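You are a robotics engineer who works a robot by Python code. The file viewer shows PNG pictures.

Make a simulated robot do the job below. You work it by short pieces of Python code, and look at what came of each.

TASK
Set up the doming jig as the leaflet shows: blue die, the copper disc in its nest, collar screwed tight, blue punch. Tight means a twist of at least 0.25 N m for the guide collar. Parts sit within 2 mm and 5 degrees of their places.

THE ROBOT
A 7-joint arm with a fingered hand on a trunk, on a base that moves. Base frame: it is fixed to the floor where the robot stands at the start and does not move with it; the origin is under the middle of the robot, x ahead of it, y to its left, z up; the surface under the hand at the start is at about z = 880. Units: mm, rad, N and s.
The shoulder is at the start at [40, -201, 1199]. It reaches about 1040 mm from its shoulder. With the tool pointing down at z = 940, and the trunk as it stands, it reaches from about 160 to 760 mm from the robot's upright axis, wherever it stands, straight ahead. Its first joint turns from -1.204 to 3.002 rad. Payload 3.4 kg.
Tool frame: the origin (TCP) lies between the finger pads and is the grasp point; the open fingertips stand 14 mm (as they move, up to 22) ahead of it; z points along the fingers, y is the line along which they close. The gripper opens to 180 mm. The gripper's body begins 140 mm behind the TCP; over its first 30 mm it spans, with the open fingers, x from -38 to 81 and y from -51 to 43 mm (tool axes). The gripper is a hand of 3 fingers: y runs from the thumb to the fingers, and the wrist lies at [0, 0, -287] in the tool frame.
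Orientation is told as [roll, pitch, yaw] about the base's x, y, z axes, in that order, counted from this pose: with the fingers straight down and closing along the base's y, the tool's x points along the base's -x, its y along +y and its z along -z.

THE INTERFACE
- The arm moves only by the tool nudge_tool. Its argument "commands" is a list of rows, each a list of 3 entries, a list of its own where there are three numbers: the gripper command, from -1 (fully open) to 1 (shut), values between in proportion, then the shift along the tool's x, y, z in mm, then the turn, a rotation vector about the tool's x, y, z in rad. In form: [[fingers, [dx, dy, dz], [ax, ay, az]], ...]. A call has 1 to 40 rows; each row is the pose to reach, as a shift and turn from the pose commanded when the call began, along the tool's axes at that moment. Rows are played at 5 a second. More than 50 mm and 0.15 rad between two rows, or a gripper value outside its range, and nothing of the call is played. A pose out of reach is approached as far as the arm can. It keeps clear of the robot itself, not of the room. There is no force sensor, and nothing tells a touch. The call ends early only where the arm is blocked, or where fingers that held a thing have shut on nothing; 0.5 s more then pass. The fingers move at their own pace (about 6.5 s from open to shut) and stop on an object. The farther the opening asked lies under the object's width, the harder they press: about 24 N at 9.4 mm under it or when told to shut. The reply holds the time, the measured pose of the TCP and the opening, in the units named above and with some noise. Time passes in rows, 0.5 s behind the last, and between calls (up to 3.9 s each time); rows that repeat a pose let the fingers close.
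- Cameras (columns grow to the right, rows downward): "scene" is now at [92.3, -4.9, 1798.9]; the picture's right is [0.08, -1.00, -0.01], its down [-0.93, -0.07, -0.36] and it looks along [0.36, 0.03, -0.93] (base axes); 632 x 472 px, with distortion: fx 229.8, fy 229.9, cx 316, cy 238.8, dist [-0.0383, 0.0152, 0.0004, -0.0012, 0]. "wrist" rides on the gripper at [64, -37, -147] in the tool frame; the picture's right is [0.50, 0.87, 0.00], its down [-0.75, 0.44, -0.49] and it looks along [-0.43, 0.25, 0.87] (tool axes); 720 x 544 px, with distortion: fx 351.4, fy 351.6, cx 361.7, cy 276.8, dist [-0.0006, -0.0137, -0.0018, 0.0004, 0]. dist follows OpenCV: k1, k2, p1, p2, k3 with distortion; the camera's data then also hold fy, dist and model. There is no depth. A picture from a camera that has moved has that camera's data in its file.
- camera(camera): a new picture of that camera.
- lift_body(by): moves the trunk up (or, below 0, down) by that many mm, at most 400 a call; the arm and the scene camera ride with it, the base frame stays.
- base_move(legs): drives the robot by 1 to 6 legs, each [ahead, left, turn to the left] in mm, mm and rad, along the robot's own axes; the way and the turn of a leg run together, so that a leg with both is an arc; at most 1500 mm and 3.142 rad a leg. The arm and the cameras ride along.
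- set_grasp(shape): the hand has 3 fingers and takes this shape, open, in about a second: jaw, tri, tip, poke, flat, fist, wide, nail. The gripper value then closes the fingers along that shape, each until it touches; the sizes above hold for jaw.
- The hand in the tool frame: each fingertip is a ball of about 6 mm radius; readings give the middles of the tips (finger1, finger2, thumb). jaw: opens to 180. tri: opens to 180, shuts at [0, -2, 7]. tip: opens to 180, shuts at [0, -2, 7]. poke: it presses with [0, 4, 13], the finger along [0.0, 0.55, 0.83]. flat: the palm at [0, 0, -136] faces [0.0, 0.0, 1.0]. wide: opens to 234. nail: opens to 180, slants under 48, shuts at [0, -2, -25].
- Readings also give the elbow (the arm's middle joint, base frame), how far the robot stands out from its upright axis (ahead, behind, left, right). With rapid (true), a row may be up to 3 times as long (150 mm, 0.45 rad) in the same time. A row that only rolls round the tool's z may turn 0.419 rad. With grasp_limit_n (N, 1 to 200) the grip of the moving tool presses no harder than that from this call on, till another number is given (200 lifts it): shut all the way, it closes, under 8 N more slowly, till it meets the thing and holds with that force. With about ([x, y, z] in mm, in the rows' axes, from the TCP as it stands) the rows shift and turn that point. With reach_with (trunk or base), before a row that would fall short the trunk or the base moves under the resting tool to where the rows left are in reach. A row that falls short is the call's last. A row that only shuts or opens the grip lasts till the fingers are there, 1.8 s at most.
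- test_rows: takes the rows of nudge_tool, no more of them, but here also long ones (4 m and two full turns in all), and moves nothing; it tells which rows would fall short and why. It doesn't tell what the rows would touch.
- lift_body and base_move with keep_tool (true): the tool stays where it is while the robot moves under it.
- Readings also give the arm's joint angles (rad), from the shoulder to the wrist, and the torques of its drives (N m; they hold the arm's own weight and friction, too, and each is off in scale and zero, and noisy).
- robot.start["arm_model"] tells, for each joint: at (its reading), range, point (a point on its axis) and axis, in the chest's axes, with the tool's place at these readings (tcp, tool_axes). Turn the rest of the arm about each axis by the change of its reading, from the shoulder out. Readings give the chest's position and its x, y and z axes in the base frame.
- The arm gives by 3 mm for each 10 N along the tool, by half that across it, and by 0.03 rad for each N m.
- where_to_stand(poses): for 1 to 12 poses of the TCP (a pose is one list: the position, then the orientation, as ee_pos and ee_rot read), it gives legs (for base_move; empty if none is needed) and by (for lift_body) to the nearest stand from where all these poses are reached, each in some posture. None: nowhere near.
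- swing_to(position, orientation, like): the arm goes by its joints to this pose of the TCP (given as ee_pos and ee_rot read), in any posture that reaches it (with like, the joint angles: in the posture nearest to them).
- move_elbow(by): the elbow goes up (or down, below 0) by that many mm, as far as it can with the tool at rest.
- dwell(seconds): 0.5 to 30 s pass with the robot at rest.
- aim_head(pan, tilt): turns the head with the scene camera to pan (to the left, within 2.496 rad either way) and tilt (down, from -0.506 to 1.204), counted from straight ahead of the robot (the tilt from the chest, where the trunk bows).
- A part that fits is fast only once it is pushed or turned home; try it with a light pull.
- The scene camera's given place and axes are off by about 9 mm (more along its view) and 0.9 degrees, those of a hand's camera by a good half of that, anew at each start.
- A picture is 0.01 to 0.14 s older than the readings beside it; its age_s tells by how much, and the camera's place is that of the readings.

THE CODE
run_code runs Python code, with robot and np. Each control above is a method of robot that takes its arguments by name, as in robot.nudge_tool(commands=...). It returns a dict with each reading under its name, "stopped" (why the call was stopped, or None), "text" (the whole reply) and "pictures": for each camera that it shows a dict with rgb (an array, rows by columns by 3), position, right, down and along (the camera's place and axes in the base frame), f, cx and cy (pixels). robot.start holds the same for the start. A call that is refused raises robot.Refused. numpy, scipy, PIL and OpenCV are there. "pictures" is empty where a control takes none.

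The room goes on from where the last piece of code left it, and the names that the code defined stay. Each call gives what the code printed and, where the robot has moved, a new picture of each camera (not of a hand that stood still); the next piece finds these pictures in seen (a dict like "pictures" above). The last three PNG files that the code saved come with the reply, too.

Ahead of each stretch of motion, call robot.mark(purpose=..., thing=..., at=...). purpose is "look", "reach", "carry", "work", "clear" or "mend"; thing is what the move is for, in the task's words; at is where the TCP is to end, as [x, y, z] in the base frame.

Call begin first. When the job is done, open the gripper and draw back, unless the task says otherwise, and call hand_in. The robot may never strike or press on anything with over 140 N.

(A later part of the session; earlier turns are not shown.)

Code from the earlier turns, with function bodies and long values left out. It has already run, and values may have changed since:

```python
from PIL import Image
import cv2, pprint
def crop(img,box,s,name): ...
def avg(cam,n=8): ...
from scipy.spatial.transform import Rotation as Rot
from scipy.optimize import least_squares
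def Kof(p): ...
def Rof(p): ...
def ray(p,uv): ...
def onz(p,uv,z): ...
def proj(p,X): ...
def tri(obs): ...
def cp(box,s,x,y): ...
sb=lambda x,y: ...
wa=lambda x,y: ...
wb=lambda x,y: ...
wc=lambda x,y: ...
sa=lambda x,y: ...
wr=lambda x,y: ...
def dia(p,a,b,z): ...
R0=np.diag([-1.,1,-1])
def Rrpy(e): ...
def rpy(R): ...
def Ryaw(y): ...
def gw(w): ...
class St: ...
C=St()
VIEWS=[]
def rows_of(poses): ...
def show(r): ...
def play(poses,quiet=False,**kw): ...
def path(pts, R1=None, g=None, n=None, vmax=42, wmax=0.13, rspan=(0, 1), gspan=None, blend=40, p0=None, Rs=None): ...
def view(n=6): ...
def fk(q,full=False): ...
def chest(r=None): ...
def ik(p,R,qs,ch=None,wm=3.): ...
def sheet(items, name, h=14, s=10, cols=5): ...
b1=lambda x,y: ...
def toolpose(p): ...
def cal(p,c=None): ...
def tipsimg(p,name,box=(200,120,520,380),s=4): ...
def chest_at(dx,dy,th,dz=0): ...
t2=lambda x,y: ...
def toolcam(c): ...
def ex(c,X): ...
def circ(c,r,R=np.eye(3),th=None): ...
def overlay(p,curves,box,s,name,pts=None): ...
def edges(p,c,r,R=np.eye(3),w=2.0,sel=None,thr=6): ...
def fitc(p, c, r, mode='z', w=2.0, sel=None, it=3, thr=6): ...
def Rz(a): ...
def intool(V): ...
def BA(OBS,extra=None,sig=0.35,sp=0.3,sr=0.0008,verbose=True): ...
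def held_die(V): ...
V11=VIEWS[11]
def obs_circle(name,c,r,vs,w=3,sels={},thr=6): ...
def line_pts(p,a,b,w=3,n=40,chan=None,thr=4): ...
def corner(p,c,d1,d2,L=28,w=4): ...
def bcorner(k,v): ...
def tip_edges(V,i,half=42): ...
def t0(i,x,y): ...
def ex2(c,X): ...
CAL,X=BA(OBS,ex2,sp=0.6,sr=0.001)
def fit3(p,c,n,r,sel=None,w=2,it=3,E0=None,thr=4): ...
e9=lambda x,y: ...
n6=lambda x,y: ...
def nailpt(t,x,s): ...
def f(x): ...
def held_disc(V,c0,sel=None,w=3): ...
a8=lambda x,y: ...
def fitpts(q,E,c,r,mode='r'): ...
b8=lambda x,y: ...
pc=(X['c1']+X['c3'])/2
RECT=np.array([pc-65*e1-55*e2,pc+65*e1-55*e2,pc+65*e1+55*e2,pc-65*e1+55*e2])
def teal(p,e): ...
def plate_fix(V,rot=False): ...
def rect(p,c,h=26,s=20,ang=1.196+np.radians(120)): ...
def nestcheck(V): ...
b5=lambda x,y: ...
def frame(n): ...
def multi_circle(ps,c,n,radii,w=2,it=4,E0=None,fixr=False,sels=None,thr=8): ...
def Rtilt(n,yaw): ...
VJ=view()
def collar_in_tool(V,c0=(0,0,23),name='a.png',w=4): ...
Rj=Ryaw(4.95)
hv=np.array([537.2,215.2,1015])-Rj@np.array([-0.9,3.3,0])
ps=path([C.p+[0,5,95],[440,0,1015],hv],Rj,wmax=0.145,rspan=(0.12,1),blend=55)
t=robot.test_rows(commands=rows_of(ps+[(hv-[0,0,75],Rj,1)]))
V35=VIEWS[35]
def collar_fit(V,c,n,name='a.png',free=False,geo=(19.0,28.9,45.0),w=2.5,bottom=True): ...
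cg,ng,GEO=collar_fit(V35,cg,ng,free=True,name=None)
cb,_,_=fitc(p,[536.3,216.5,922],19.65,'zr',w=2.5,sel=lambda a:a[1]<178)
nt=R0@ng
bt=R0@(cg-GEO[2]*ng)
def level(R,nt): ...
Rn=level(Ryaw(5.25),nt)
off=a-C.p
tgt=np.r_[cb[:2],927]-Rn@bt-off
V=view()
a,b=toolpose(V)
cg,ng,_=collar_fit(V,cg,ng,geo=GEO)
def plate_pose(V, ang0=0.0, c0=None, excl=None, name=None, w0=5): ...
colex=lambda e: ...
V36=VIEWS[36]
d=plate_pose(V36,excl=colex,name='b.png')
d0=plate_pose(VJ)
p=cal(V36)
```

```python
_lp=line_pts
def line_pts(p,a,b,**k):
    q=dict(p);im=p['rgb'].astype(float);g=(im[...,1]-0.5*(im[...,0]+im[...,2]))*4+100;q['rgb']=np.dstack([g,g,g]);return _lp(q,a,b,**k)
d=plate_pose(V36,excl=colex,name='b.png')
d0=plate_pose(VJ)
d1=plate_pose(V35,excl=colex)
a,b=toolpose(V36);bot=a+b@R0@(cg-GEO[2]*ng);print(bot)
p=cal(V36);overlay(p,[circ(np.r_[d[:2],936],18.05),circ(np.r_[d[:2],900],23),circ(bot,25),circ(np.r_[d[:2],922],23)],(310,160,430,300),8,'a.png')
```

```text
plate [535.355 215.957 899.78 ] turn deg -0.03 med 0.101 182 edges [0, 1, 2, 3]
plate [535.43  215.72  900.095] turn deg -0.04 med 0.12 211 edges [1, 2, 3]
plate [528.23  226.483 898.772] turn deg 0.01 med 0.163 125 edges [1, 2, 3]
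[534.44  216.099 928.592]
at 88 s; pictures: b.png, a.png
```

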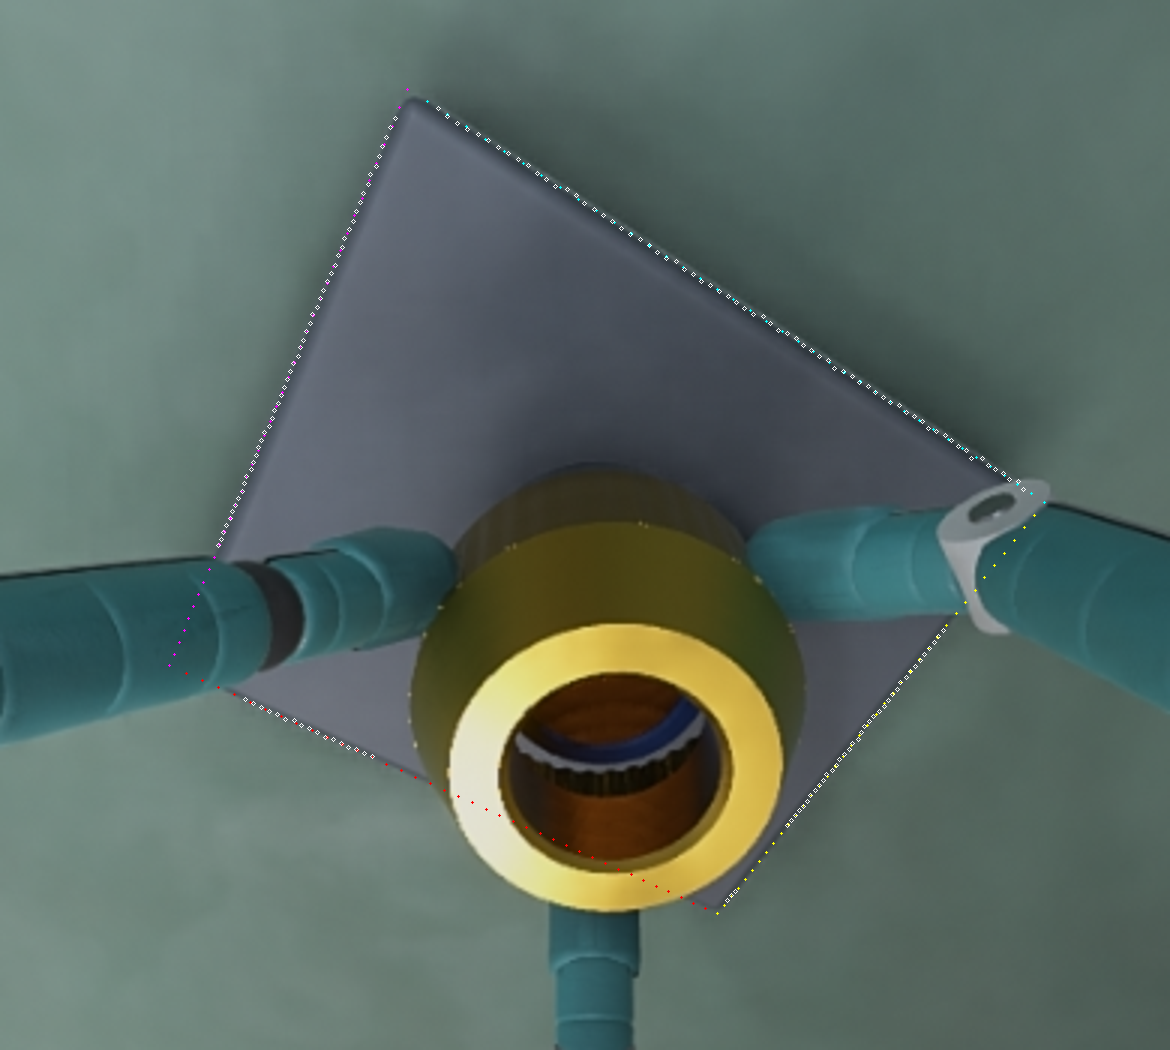

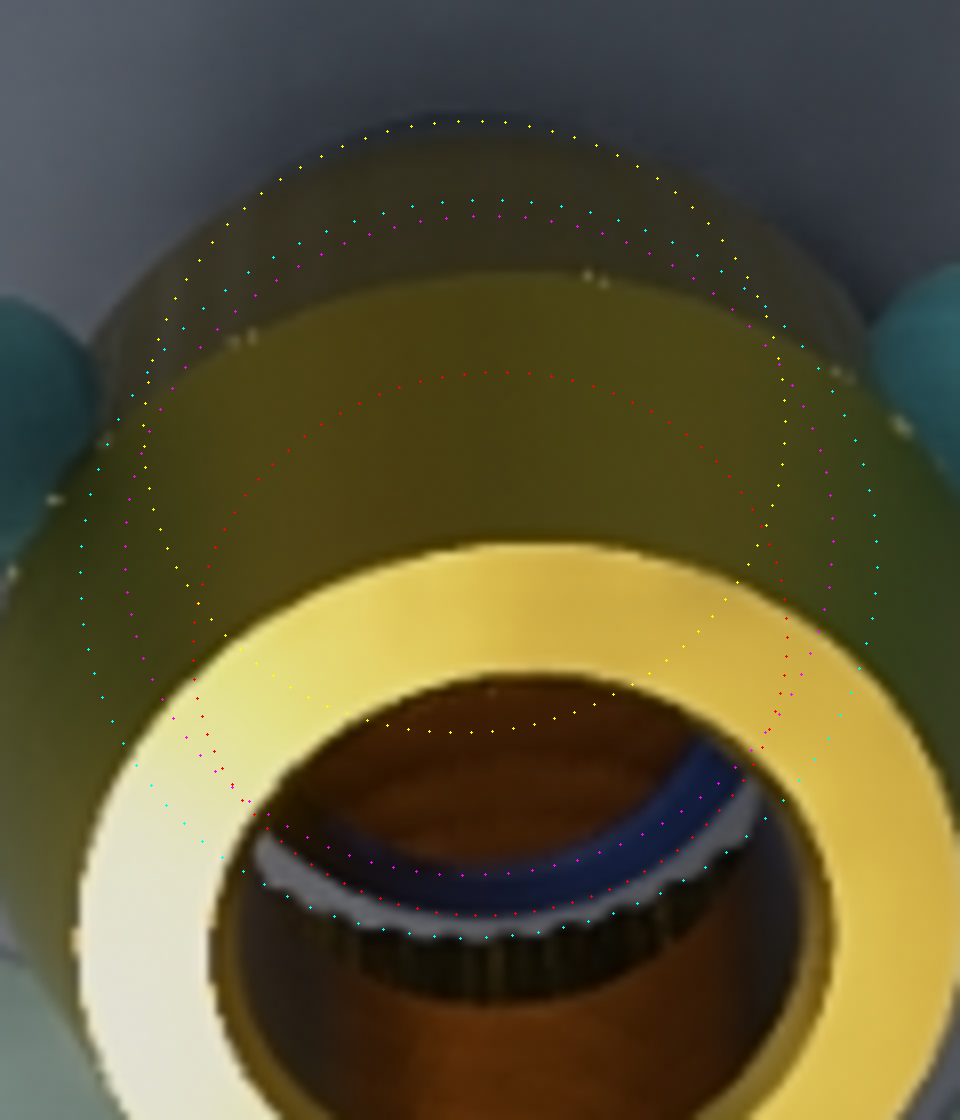

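```python
s=C.p+[1.1,0,0]
r=play([(s-[0,0,dz],C.R,C.g) for dz in(1,3,5,7,8.5,9.5)]);V=view();a,b=toolpose(V);print(a,rpy(b),a-C.p)
PLA=0.0;PLC=None
def status(V,name='a.png',w=3):
    global cg,ng,PLA,PLC
    a,b=toolpose(V);cg,ng,_=collar_fit(V,cg,ng,geo=GEO,name=name,w=w);d=plate_pose(V,PLA,PLC,excl=colex);PLA=d[3]
    bot=a+b@R0@(cg-GEO[2]*ng);print('bottom',bot,'axis',b@R0@ng,'rel plate',bot[:2]-d[:2],'tcp-cmd',(a+V['ee_pos'])/2-C.p,'rot err',Rot.from_matrix(b@C.R.T).as_rotvec());return bot,d
bot,d=status(V)
```

```text
t 89.5 pos [532.3, 214.4, 939.4] rot [0.038, -0.005, -1.035] w 50.0 stopped None
  tips [[28.3, 18.2, 7.6], [-28.8, 17.1, 6.7], [-0.2, -28.1, 7.1]]
  q [-0.88, 2.094, 0.857, 1.887, -1.354, 1.306, -2.773] tau [17.79, 7.62, 11.08, -1.28, 0.68, -0.3, -0.08]
  elbow [331.5, -78.2, 1307.8] chest [30.6, 387.3, 1198.6] out [567.0, 261.0, 262.0, 613.0]
  cmd [532.807 212.704 940.744] [ 0.037 -0.003 -1.033]
view 37
[531.686 213.474 941.494] [ 0.039 -0.006 -1.034] [-1.12  0.77  0.75]
collar(z-up tool) [ 0.294  4.637 22.618] [0.004 0.029 1.   ] tilt 1.7 geo [18.169 28.84  44.074] med 0.21
plate [534.993 215.251 900.951] turn deg 0.1 med 0.092 200 edges [0, 1, 2, 3]
bottom [535.419 215.424 920.203] axis [-0.009 -0.004  1.   ] rel plate [0.426 0.172] tcp-cmd [-0.813  1.233 -0.297] rot err [-0.001 -0.003 -0.001]
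at 90 s; pictures: scene, wrist, a.png
```

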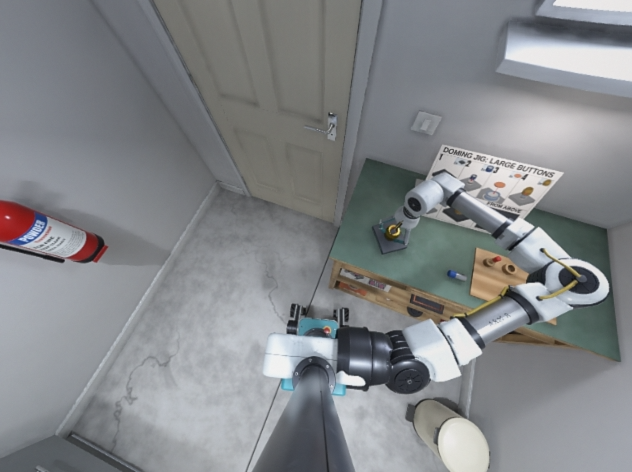

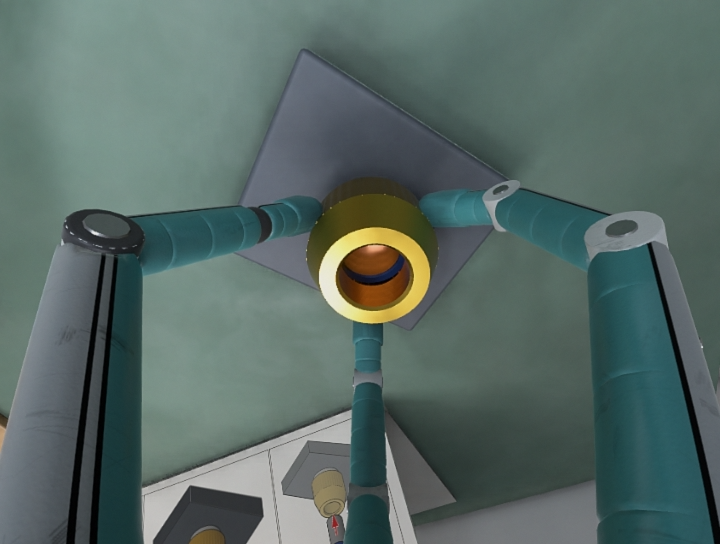

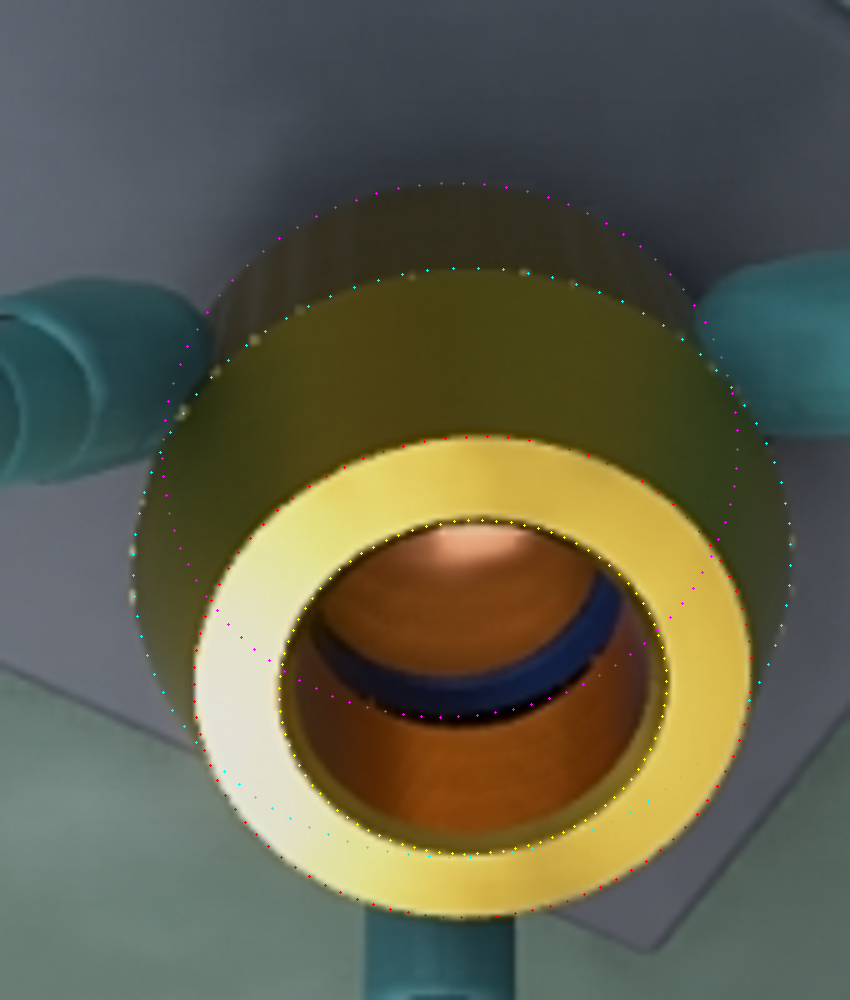

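```python
s=C.p.copy()
r=play([(s-[0,0,dz],C.R,C.g) for dz in(1.2,2.5,3.5)]);V=view();bot,d=status(V)
```

```text
t 90.2 pos [532.2, 214.0, 938.6] rot [0.038, -0.003, -1.035] w 50.0 stopped None
  tips [[28.3, 18.2, 7.6], [-28.2, 17.8, 7.3], [-0.2, -28.1, 7.1]]
  q [-0.883, 2.093, 0.855, 1.887, -1.356, 1.3, -2.773] tau [16.94, 8.25, 9.83, -2.63, 0.26, -0.22, -0.04]
  elbow [329.8, -77.7, 1306.5] chest [30.1, 387.6, 1198.6] out [567.0, 261.0, 262.0, 613.0]
  cmd [532.807 212.704 937.244] [ 0.037 -0.003 -1.033]
view 38
collar(z-up tool) [ 0.149  4.969 22.687] [0.006 0.038 0.999] tilt 2.2 geo [18.169 28.841 44.074] med 0.2
plate [536.812 215.812 898.818] turn deg -0.04 med 0.086 201 edges [0, 1, 2, 3]
bottom [536.335 216.16  915.953] axis [ 0.003 -0.001  1.   ] rel plate [-0.476  0.348] tcp-cmd [-0.277  1.315  0.644] rot err [-0.001  0.    -0.003]
at 90 s; pictures: scene, wrist, a.png
```

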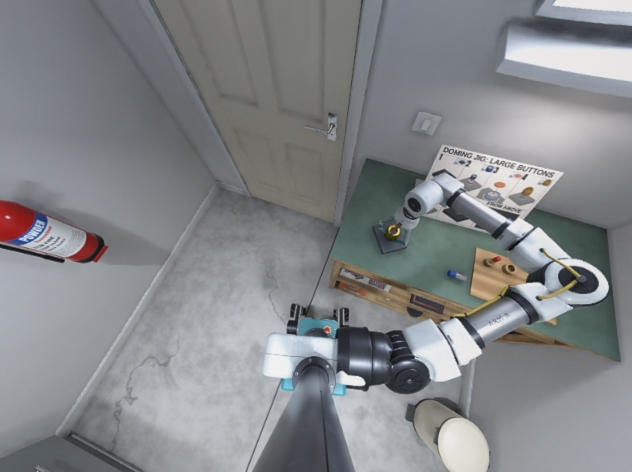

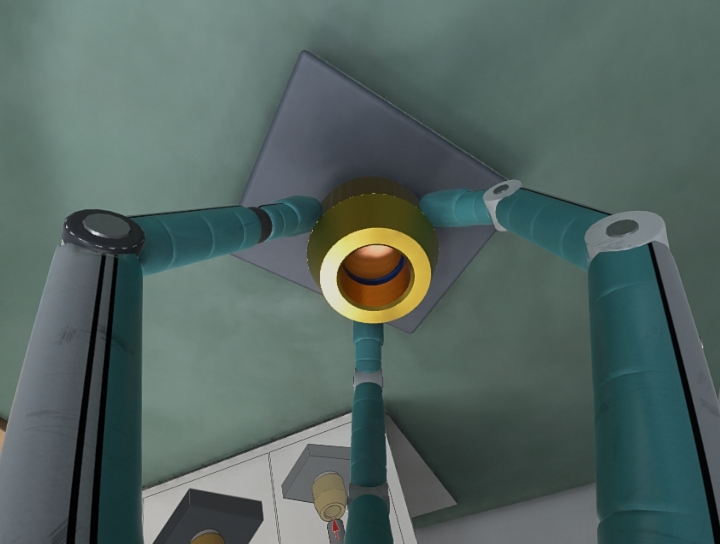

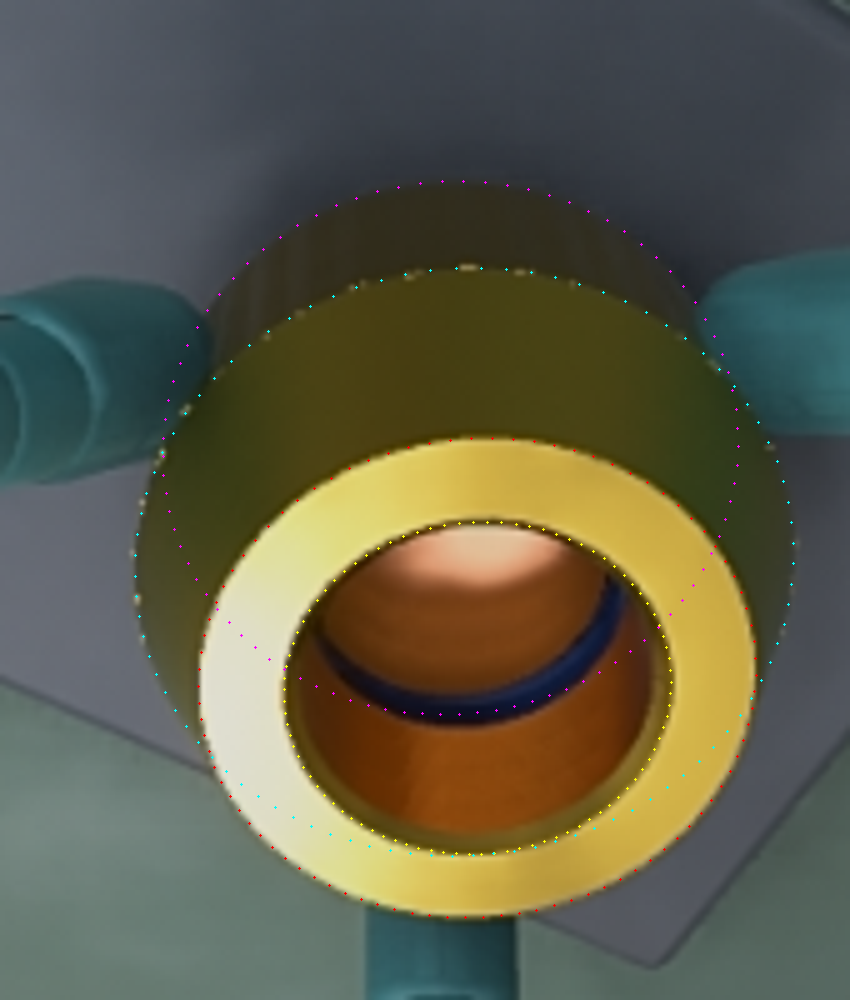

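```python
def screw(ang,dz,ax_pt,step=0.148,dz0=0.0):
    P=C.p+C.R@ax_pt;n=int(np.ceil(ang/step))+1
    inc=np.r_[0.5,np.ones(n-2),0.5] if n>2 else np.ones(n);th=np.cumsum(inc)/inc.sum()*ang
    return [(P+Rz(-t)@(C.p-P)-[0,0,dz0*min(1,(i+1)/3)+dz*t/ang],Rz(-t)@C.R,C.g) for i,t in enumerate(th)]
AXP=R0@(cg-GEO[2]*ng)
ps=screw(2.8,1.2,AXP,dz0=1.0)
robot.mark(purpose='work',thing='guide collar',at=list(map(float,ps[-1][0])))
r=play(ps);V=view();bot,d=status(V)
```

```text
t 94.7 pos [538.3, 218.8, 936.5] rot [0.035, 0.0, 2.454] w 50.6 stopped None
  tips [[28.3, 18.2, 7.6], [-28.3, 19.3, 6.9], [-0.2, -28.1, 7.1]]
  q [-0.757, 2.262, 0.616, 1.815, -1.189, 1.201, -0.049] tau [16.71, 7.74, 7.47, -1.45, 0.77, -0.15, 0.08]
  elbow [344.9, -38.8, 1357.4] chest [29.5, 389.5, 1200.2] out [593.0, 261.0, 262.0, 579.0]
  cmd [538.84  218.04  935.044] [ 0.037 -0.003  2.45 ]
view 39
collar(z-up tool) [ 0.087  5.009 23.326] [0.003 0.036 0.999] tilt 2.1 geo [18.169 28.841 44.074] med 0.2
plate [535.039 215.442 900.767] turn deg -0.06 med 0.113 179 edges [0, 1, 2, 3]
bottom [535.579 215.346 917.087] axis [-0.001 -0.001  1.   ] rel plate [ 0.54  -0.096] tcp-cmd [-0.578  0.622  2.042] rot err [ 0.001 -0.001  0.003]
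at 95 s; pictures: scene, wrist, a.png
```

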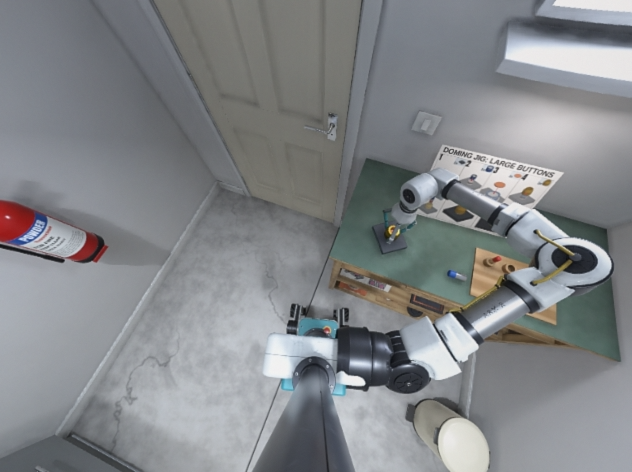

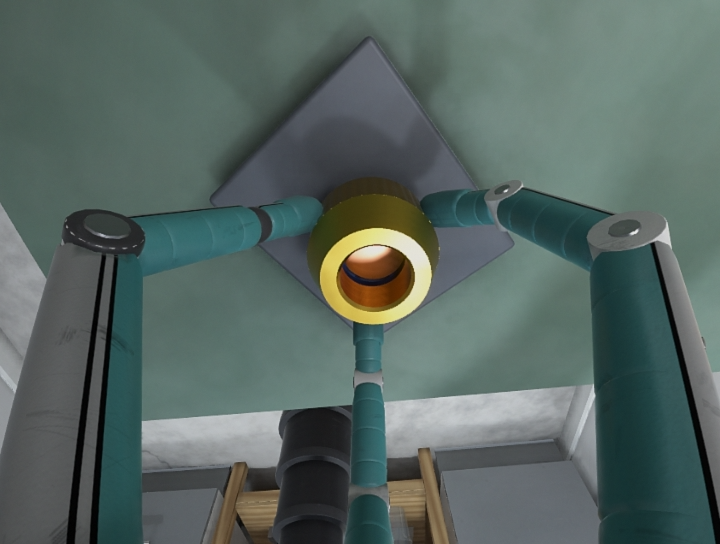

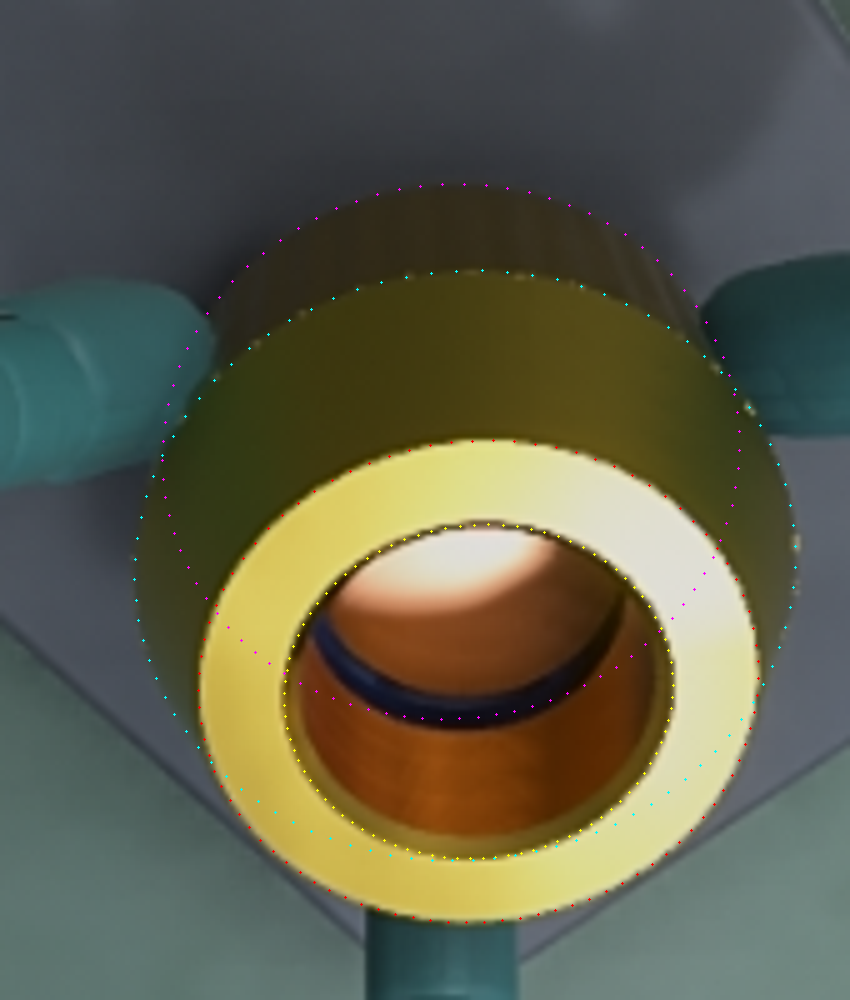

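```python
def bore_gap(V,cg,ng,name='a.png',d0=19.0,g0=None):
    q=intool(V);F=frame(ng);o=q['position'];out=[];EE=[]
    for dd,rr,w in((d0,13.9,2.0),(g0,14.0,2.0)):
        if dd is None: continue
        uu=proj(q,cg-dd*ng)[0];E=edges(q,cg-dd*ng,rr,F,w=w,sel=lambda a:a[1]>uu[1]+12,thr=3);D=np.array([ray(q,e)[1] for e in E]);EE+=list(E)
        def f(x):
            c_=cg-x[0]*ng;t=((c_-o)@ng)/(D@ng);return np.linalg.norm(o+D*t[:,None]-c_,axis=1)-rr
        out.append(least_squares(f,[dd],loss='soft_l1',f_scale=0.2).x[0])
    print('depths below collar top',np.array(out));overlay(q,[circ(cg-dd*ng,14,F) for dd in out]+[circ(cg-1.4*ng,13.9,F)],(325,235,420,320),10,name);return out
bore_gap(VIEWS[39],cg,ng,d0=19,g0=25)
# leaflet, seen square on
p=cal(V11);ux=X['lbl']-X['lbr'];ux/=np.linalg.norm(ux);uy=X['atr']-X['abr'];uy-=ux*(uy@ux);uy/=np.linalg.norm(uy)
gx=np.arange(250,130,-0.125);gy=np.arange(140,10,-0.125)
Q=X['lbr']+gx[None,:,None]*ux+gy[:,None,None]*uy;uv=proj(p,Q.reshape(-1,3)).reshape(len(gy),len(gx),2).astype(np.float32)
Image.fromarray(cv2.remap(p['rgb'],uv[...,0],uv[...,1],cv2.INTER_CUBIC)).save('b.png')
```

```text
depths below collar top [17.626 24.235]
at 95 s; pictures: a.png, b.png
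```

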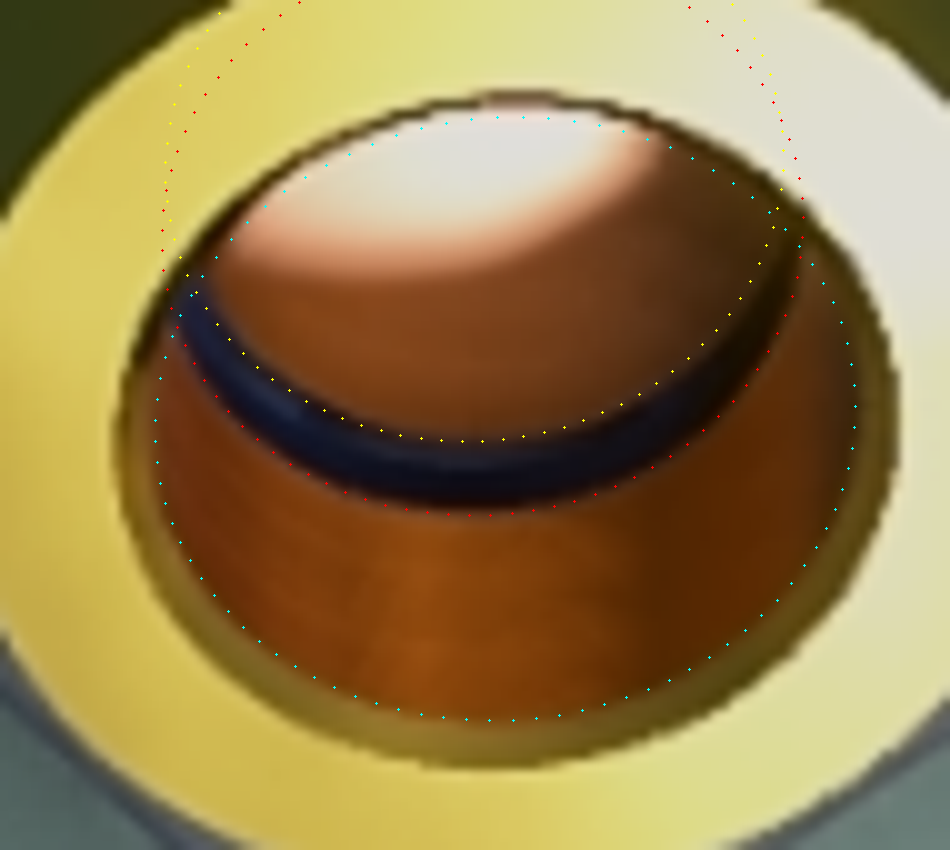

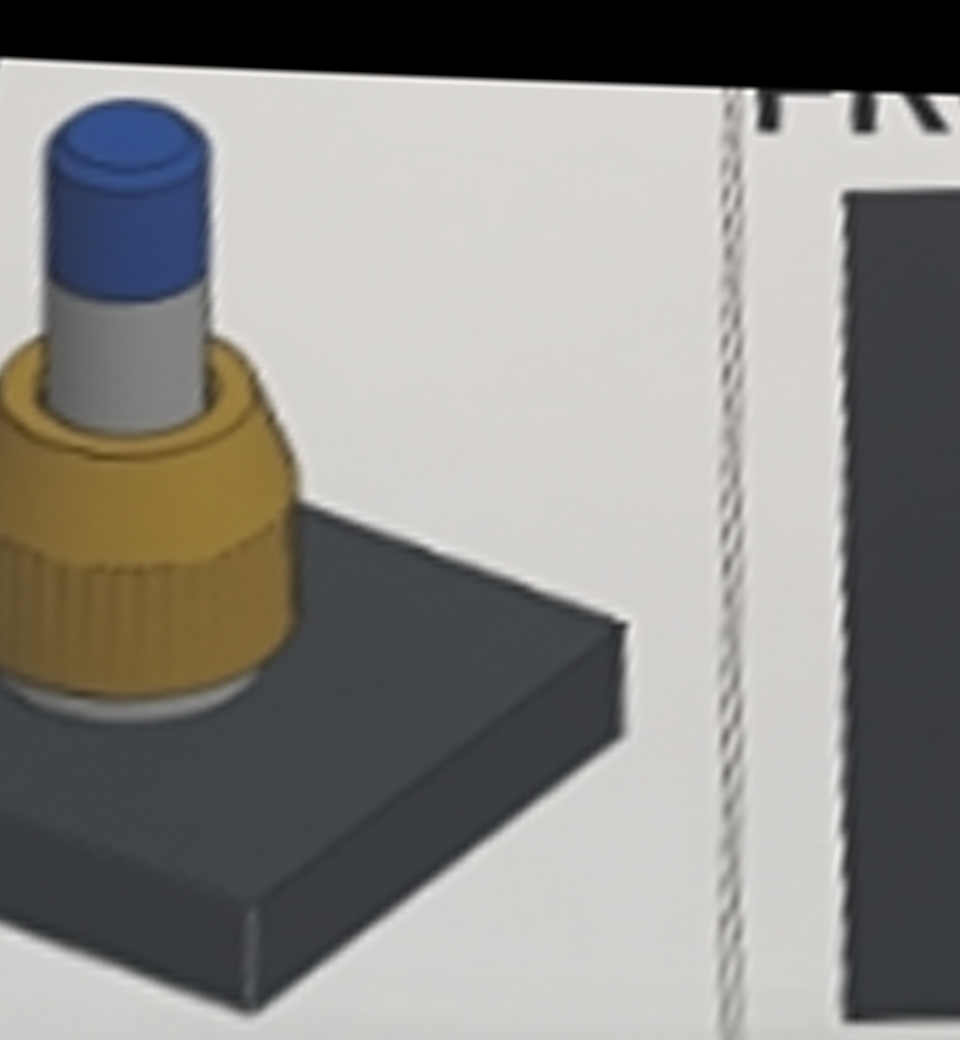

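```python
AXP=R0@(cg-GEO[2]*ng)
ps=screw(2.85,0.8,AXP)
r=play(ps);V=view();bot,d=status(V,name=None);print('height over plate',bot[2]-d[2]);bore_gap(V,cg,ng,d0=17.6,g0=23.3)
```

```text
t 99.4 pos [533.3, 212.5, 936.4] rot [0.031, -0.004, -0.401] w 50.7 stopped None
  tips [[28.3, 18.2, 7.6], [-27.5, 19.5, 6.2], [-0.2, -28.1, 7.1]]
  q [-0.536, 2.402, 0.244, 1.888, -0.977, 0.916, 2.651] tau [14.93, 9.59, 5.09, -3.23, 0.0, -0.58, 0.05]
  elbow [320.1, -11.4, 1417.9] chest [29.1, 390.2, 1197.7] out [567.0, 261.0, 262.0, 545.0]
  cmd [534.501 211.036 934.244] [ 0.037 -0.003 -0.4  ]
view 40
collar(z-up tool) [-0.086  4.861 23.478] [0.006 0.031 0.999] tilt 1.8 geo [18.169 28.841 44.074] med 0.24
plate [536.679 215.705 899.923] turn deg -0.0 med 0.133 215 edges [0, 1, 2, 3]
bottom [536.402 215.826 915.365] axis [0.001 0.    1.   ] rel plate [-0.277  0.121] tcp-cmd [-0.333  1.185  1.868] rot err [-0.006  0.001 -0.   ]
height over plate 15.441851974225074
depths below collar top [17.621 23.087]
at 99 s; pictures: scene, wrist, a.png
```

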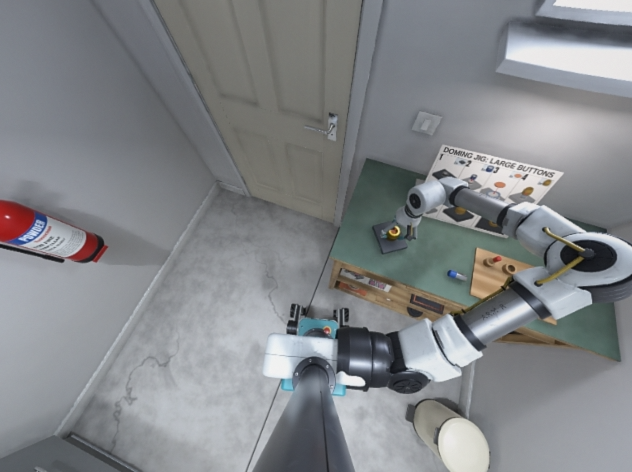

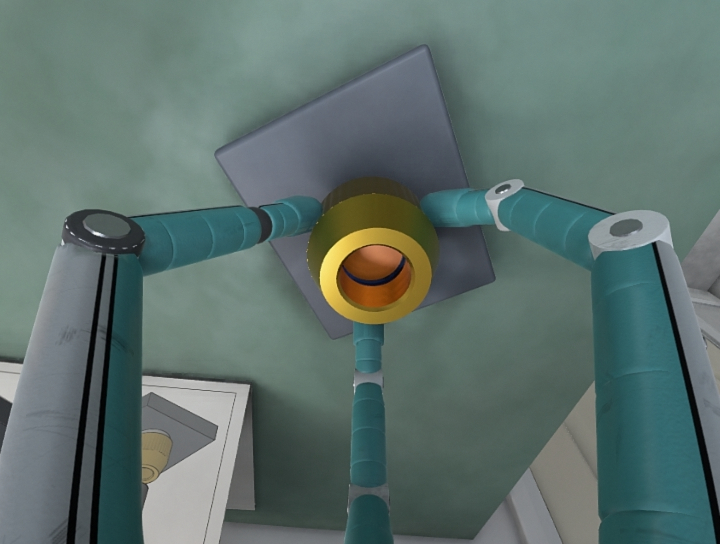

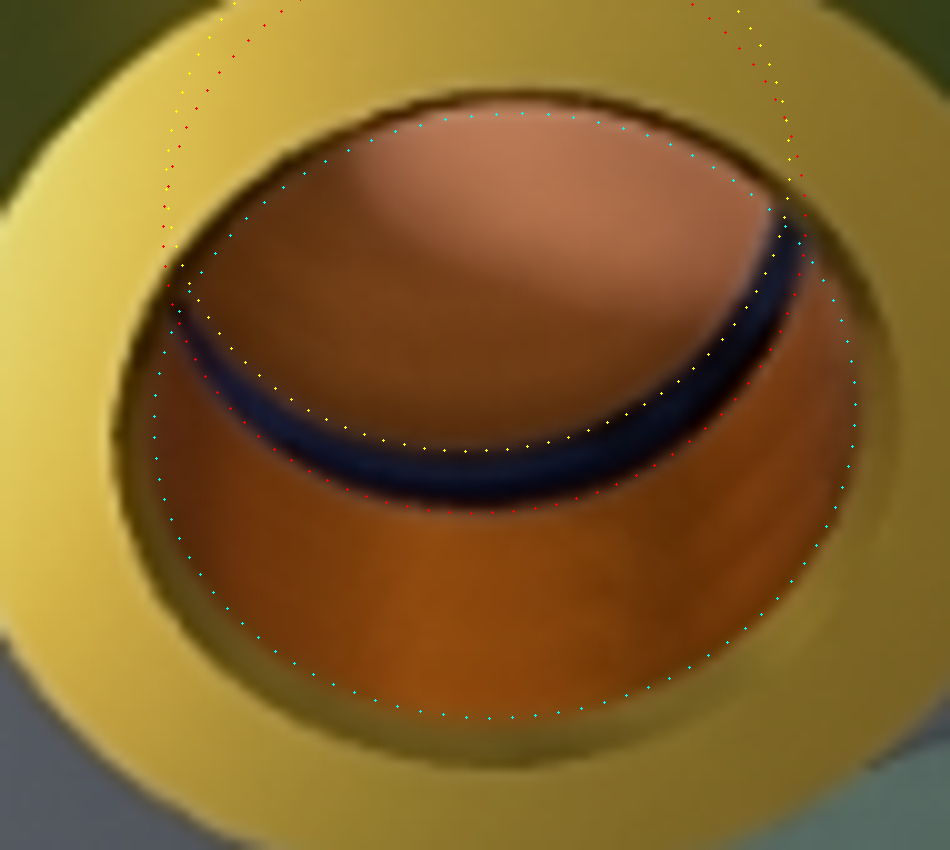

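```python
print('axis cmd',C.p+C.R@AXP)
AXC=np.array([536.3,214.6]);YAW=-0.4
def roll(y0,y1,z0,z1,g,step):
    ang=abs(y1-y0);n=int(np.ceil(ang/step+1.0));inc=np.ones(n)
    if n>2: inc[0]=inc[-1]=0.5
    s=np.cumsum(inc)/inc.sum()
    return [(np.r_[AXC,z0+(z1-z0)*t],Ryaw(y0+(y1-y0)*t),g) for t in s]
def rows_of(poses):
    out=[];prev=np.zeros(3)
    for p,R,g in poses:
        rv=Rot.from_matrix(C.R.T@R).as_rotvec();th=np.linalg.norm(rv)
        if th>1e-6: rv=min([rv/th*(th+2*np.pi*k) for k in(-1,0,1)],key=lambda w:np.linalg.norm(w-prev))
        prev=rv;out.append([float(g),[float(v) for v in C.R.T@(p-C.p)],[float(v) for v in rv]])
    return out
robot.mark(purpose='work',thing='guide collar',at=[536.3,214.6,936])
go=gw(69)
ps=[(C.p+[0,0,1.5],C.R,C.g),(C.p+[0,0,1.5],C.R,go),(np.r_[AXC,937],Ryaw(YAW+0.1),go)]+roll(YAW+0.1,5.3,937,937,go,0.4)
ps+=[(ps[-1][0],ps[-1][1],go),(ps[-1][0],ps[-1][1],1.0)]
r=play(ps,grasp_limit_n=10);YAW=5.3;V=view();cg=np.array([0,0,23.]);ng=np.array([0,0,1.]);cg,ng=collar_in_tool(V,cg,name='a.png');bot,d=status(V);print('height over plate',bot[2]-d[2])
```

```text
axis cmd [536.156 214.856 913.665]
t 105.8 pos [535.8, 214.4, 936.3] rot [0.002, 0.003, -0.98] w 53.1 stopped None
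  tips [[28.2, 16.6, 7.3], [-26.4, 16.9, 8.0], [-0.6, -33.3, 7.6]]
  q [-0.894, 2.133, 0.84, 1.84, -1.318, 1.307, -2.854] tau [17.46, 7.51, 9.84, -1.19, 0.69, -0.24, 0.01]
  elbow [341.2, -69.3, 1312.7] chest [29.3, 388.0, 1200.3] out [581.0, 261.0, 262.0, 605.0]
  cmd [536.3 214.6 937. ] [ 0.     0.    -0.983]
view 41
c [-1.14  -0.127 23.69 ] n [0.004 0.006 1.   ] tilt 0.4 r [22.  15.3] med px 0.197
collar(z-up tool) [-1.129 -0.129 23.654] [0.001 0.003 1.   ] tilt 0.2 geo [18.169 28.842 44.074] med 0.2
plate [535.201 216.09  901.261] turn deg -0.01 med 0.095 204 edges [0, 1, 2, 3]
bottom [534.717 216.374 917.078] axis [ 0.003 -0.002  1.   ] rel plate [-0.484  0.284] tcp-cmd [-0.601  0.341 -0.103] rot err [0.003 0.    0.002]
height over plate 15.81640581327349
at 106 s; pictures: scene, wrist, a.png
```

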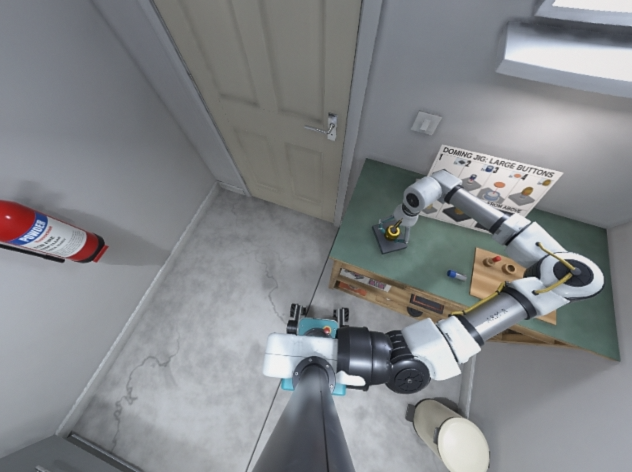

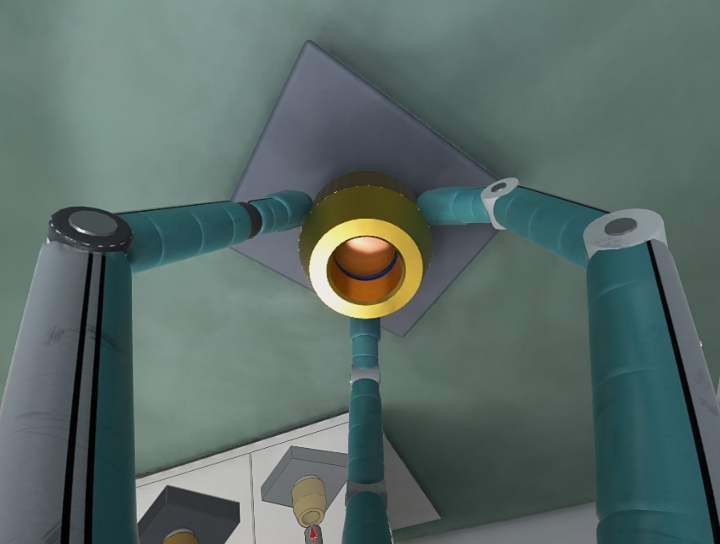

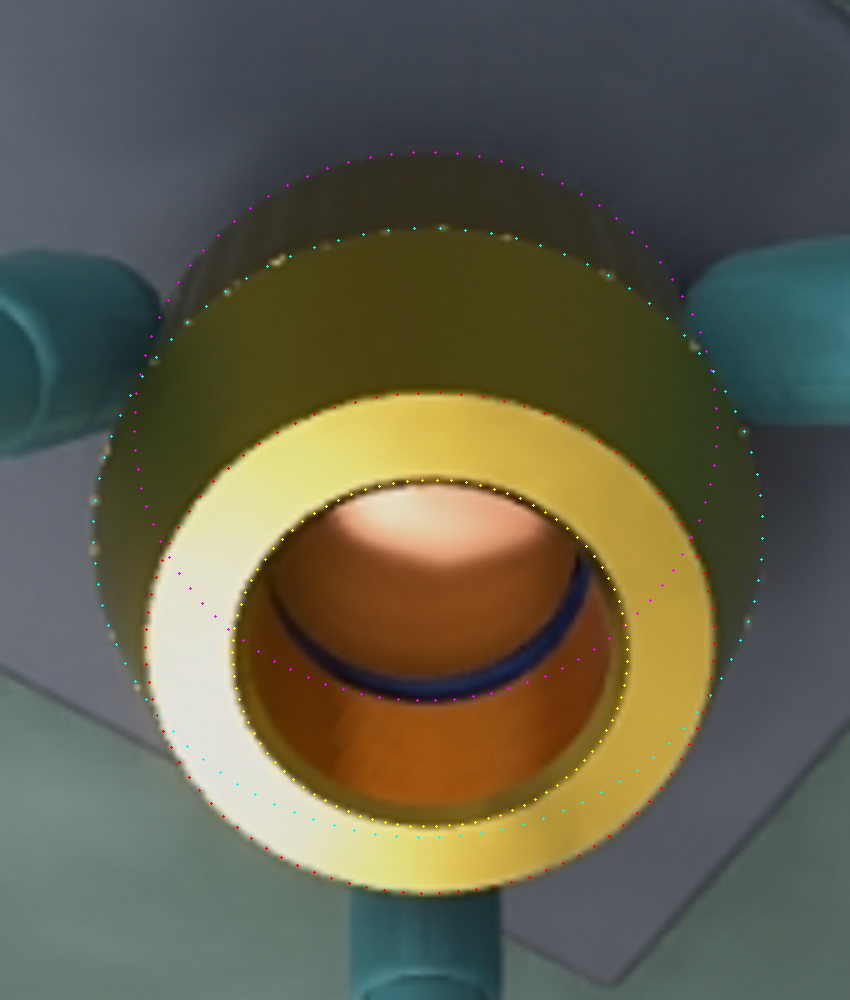

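```python
c38,n38,_=collar_fit(VIEWS[38],[0.15,4.97,22.7],[0.006,0.038,0.999],geo=GEO,name=None);bore_gap(VIEWS[38],c38,n38,d0=17.6,g0=23.5)
bore_gap(V,cg,ng,d0=17.6,g0=22.3)
AXC=AXC+[-0.4,0.5]
ps=[(np.r_[AXC,936.2],Ryaw(YAW-0.06),1.0)]+roll(YAW-0.06,-0.55,936.2,934.2,1.0,0.3)
try: r=play(ps)
except robot.Refused as e: print('refused',e);r=None
if r:
    YAW=-0.55;V=view();bot,d=status(V,name=None);print('height over plate',bot[2]-d[2]);bore_gap(V,cg,ng,d0=17.6,g0=21)
```

```text
collar(z-up tool) [ 0.148  4.969 22.688] [0.006 0.038 0.999] tilt 2.2 geo [18.169 28.841 44.074] med 0.2
depths below collar top [17.647 23.773]
depths below collar top [17.569 22.392]
t 110.8 pos [535.0, 215.6, 933.5] rot [-0.003, 0.001, -0.555] w 53.2 stopped None
  tips [[28.2, 16.6, 7.3], [-28.4, 15.5, 7.2], [-0.2, -31.9, 7.4]]
  q [-0.574, 2.417, 0.288, 1.868, -0.991, 0.955, 2.836] tau [15.86, 9.27, 6.49, -0.18, 1.09, 0.23, 0.09]
  elbow [328.9, -3.6, 1414.6] chest [29.8, 388.2, 1200.4] out [577.0, 261.0, 262.0, 541.0]
  cmd [535.9 215.1 934.2] [ 0.    0.   -0.55]
view 42
collar(z-up tool) [-0.406  0.127 24.263] [ 0.005 -0.003  1.   ] tilt 0.3 geo [18.169 28.841 44.074] med 0.21
plate [535.902 215.868 900.02 ] turn deg -0.08 med 0.121 199 edges [0, 1, 2, 3]
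bottom [535.311 216.139 914.334] axis [ 0.003 -0.005  1.   ] rel plate [-0.59   0.271] tcp-cmd [-0.542  0.505 -0.378] rot err [-0.     0.001 -0.006]
height over plate 14.3135855256877
depths below collar top [17.472 21.351]
at 111 s; pictures: scene, wrist, a.png
```

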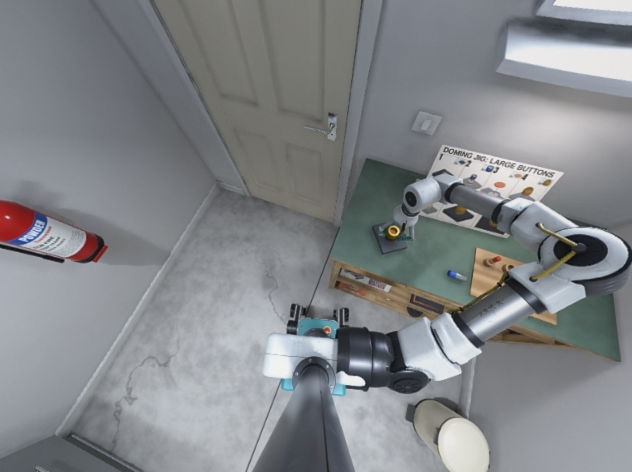

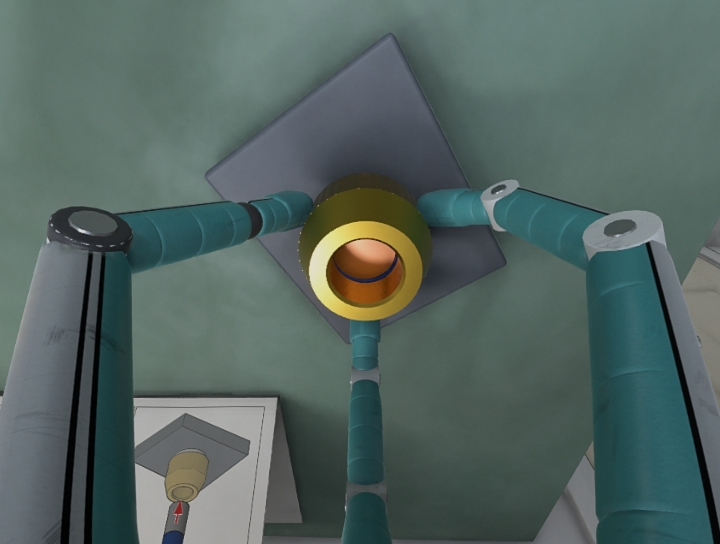

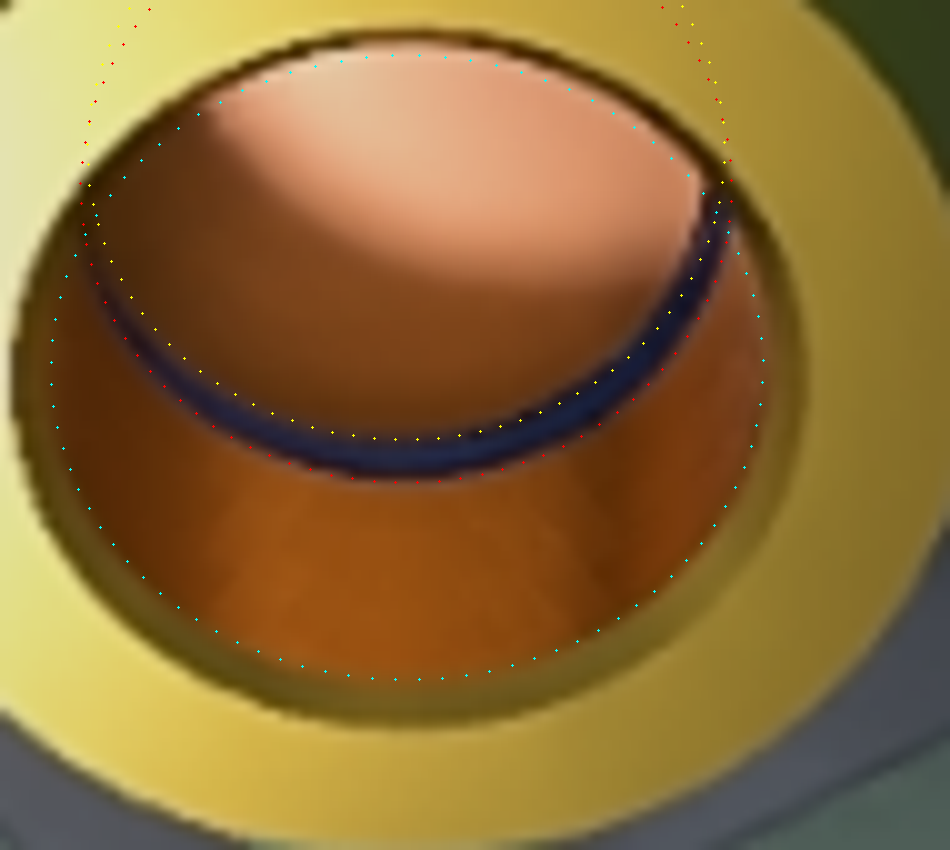

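```python
def twist(r):
    t=np.array(r['fingertips']);an=np.arctan2(t[:,1],t[:,0])-np.radians([30,150,-90]);return np.degrees(an.mean()).round(1)
def regrip(z,lim,to=5.3):
    global YAW
    go=gw(66)
    ps=[(C.p,C.R,go)]+roll(YAW,to,C.p[2],z,go,0.4);ps+=[(ps[-1][0],ps[-1][1],go),(ps[-1][0],ps[-1][1],1.0)]
    r=play(ps,quiet=True,grasp_limit_n=lim);YAW=to;print('grip w',r['width'],'twist',twist(r),'tau7',r['joint torques'][6],'q7',r['joint angles'][6]);return r
def stroke(to,step=0.3,push=0.0):
    global YAW
    r=play(roll(YAW,to,C.p[2]-push,C.p[2]-push-1.5*(YAW-to)/6.283,1.0,step),quiet=True);YAW=to
    print('yaw',round(to,2),'w',r['width'],'twist',twist(r),'tau7',r['joint torques'][6],'q7',r['joint angles'][6],'z',r['ee_pos'][2],'cmd',C.p[2].round(1));return r
regrip(934.3,6)
for to in(2.4,-0.55):
    r=stroke(to,push=0.6 if to>2 else 0)
    if r['joint torques'][6]>0.2 or abs(twist(r))>3: break
V=view();bot,d=status(V,name=None);print('height over plate',bot[2]-d[2]);bore_gap(V,cg,ng,d0=17.4,g0=20.3)
```

```text
grip w 55.4 twist -1.3 tau7 -0.06 q7 -2.848
yaw 2.4 w 55.0 twist -1.3 tau7 0.08 q7 0.002 z 932.5 cmd 933.0
yaw -0.55 w 54.4 twist -0.0 tau7 -0.01 q7 2.817 z 931.3 cmd 932.3
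view 43
collar(z-up tool) [ 0.505 -0.353 25.326] [ 0.003 -0.001  1.   ] tilt 0.2 geo [18.169 28.84  44.074] med 0.22
plate [535.329 214.983 899.023] turn deg -0.04 med 0.103 215 edges [0, 1, 2, 3]
bottom [534.813 215.128 911.875] axis [ 0.004 -0.001  1.   ] rel plate [-0.516  0.145] tcp-cmd [-0.257  0.554 -1.342] rot err [-0.001  0.002  0.003]
height over plate 12.852659227930076
depths below collar top [17.411 20.15 ]
at 122 s; pictures: scene, wrist, a.png
```

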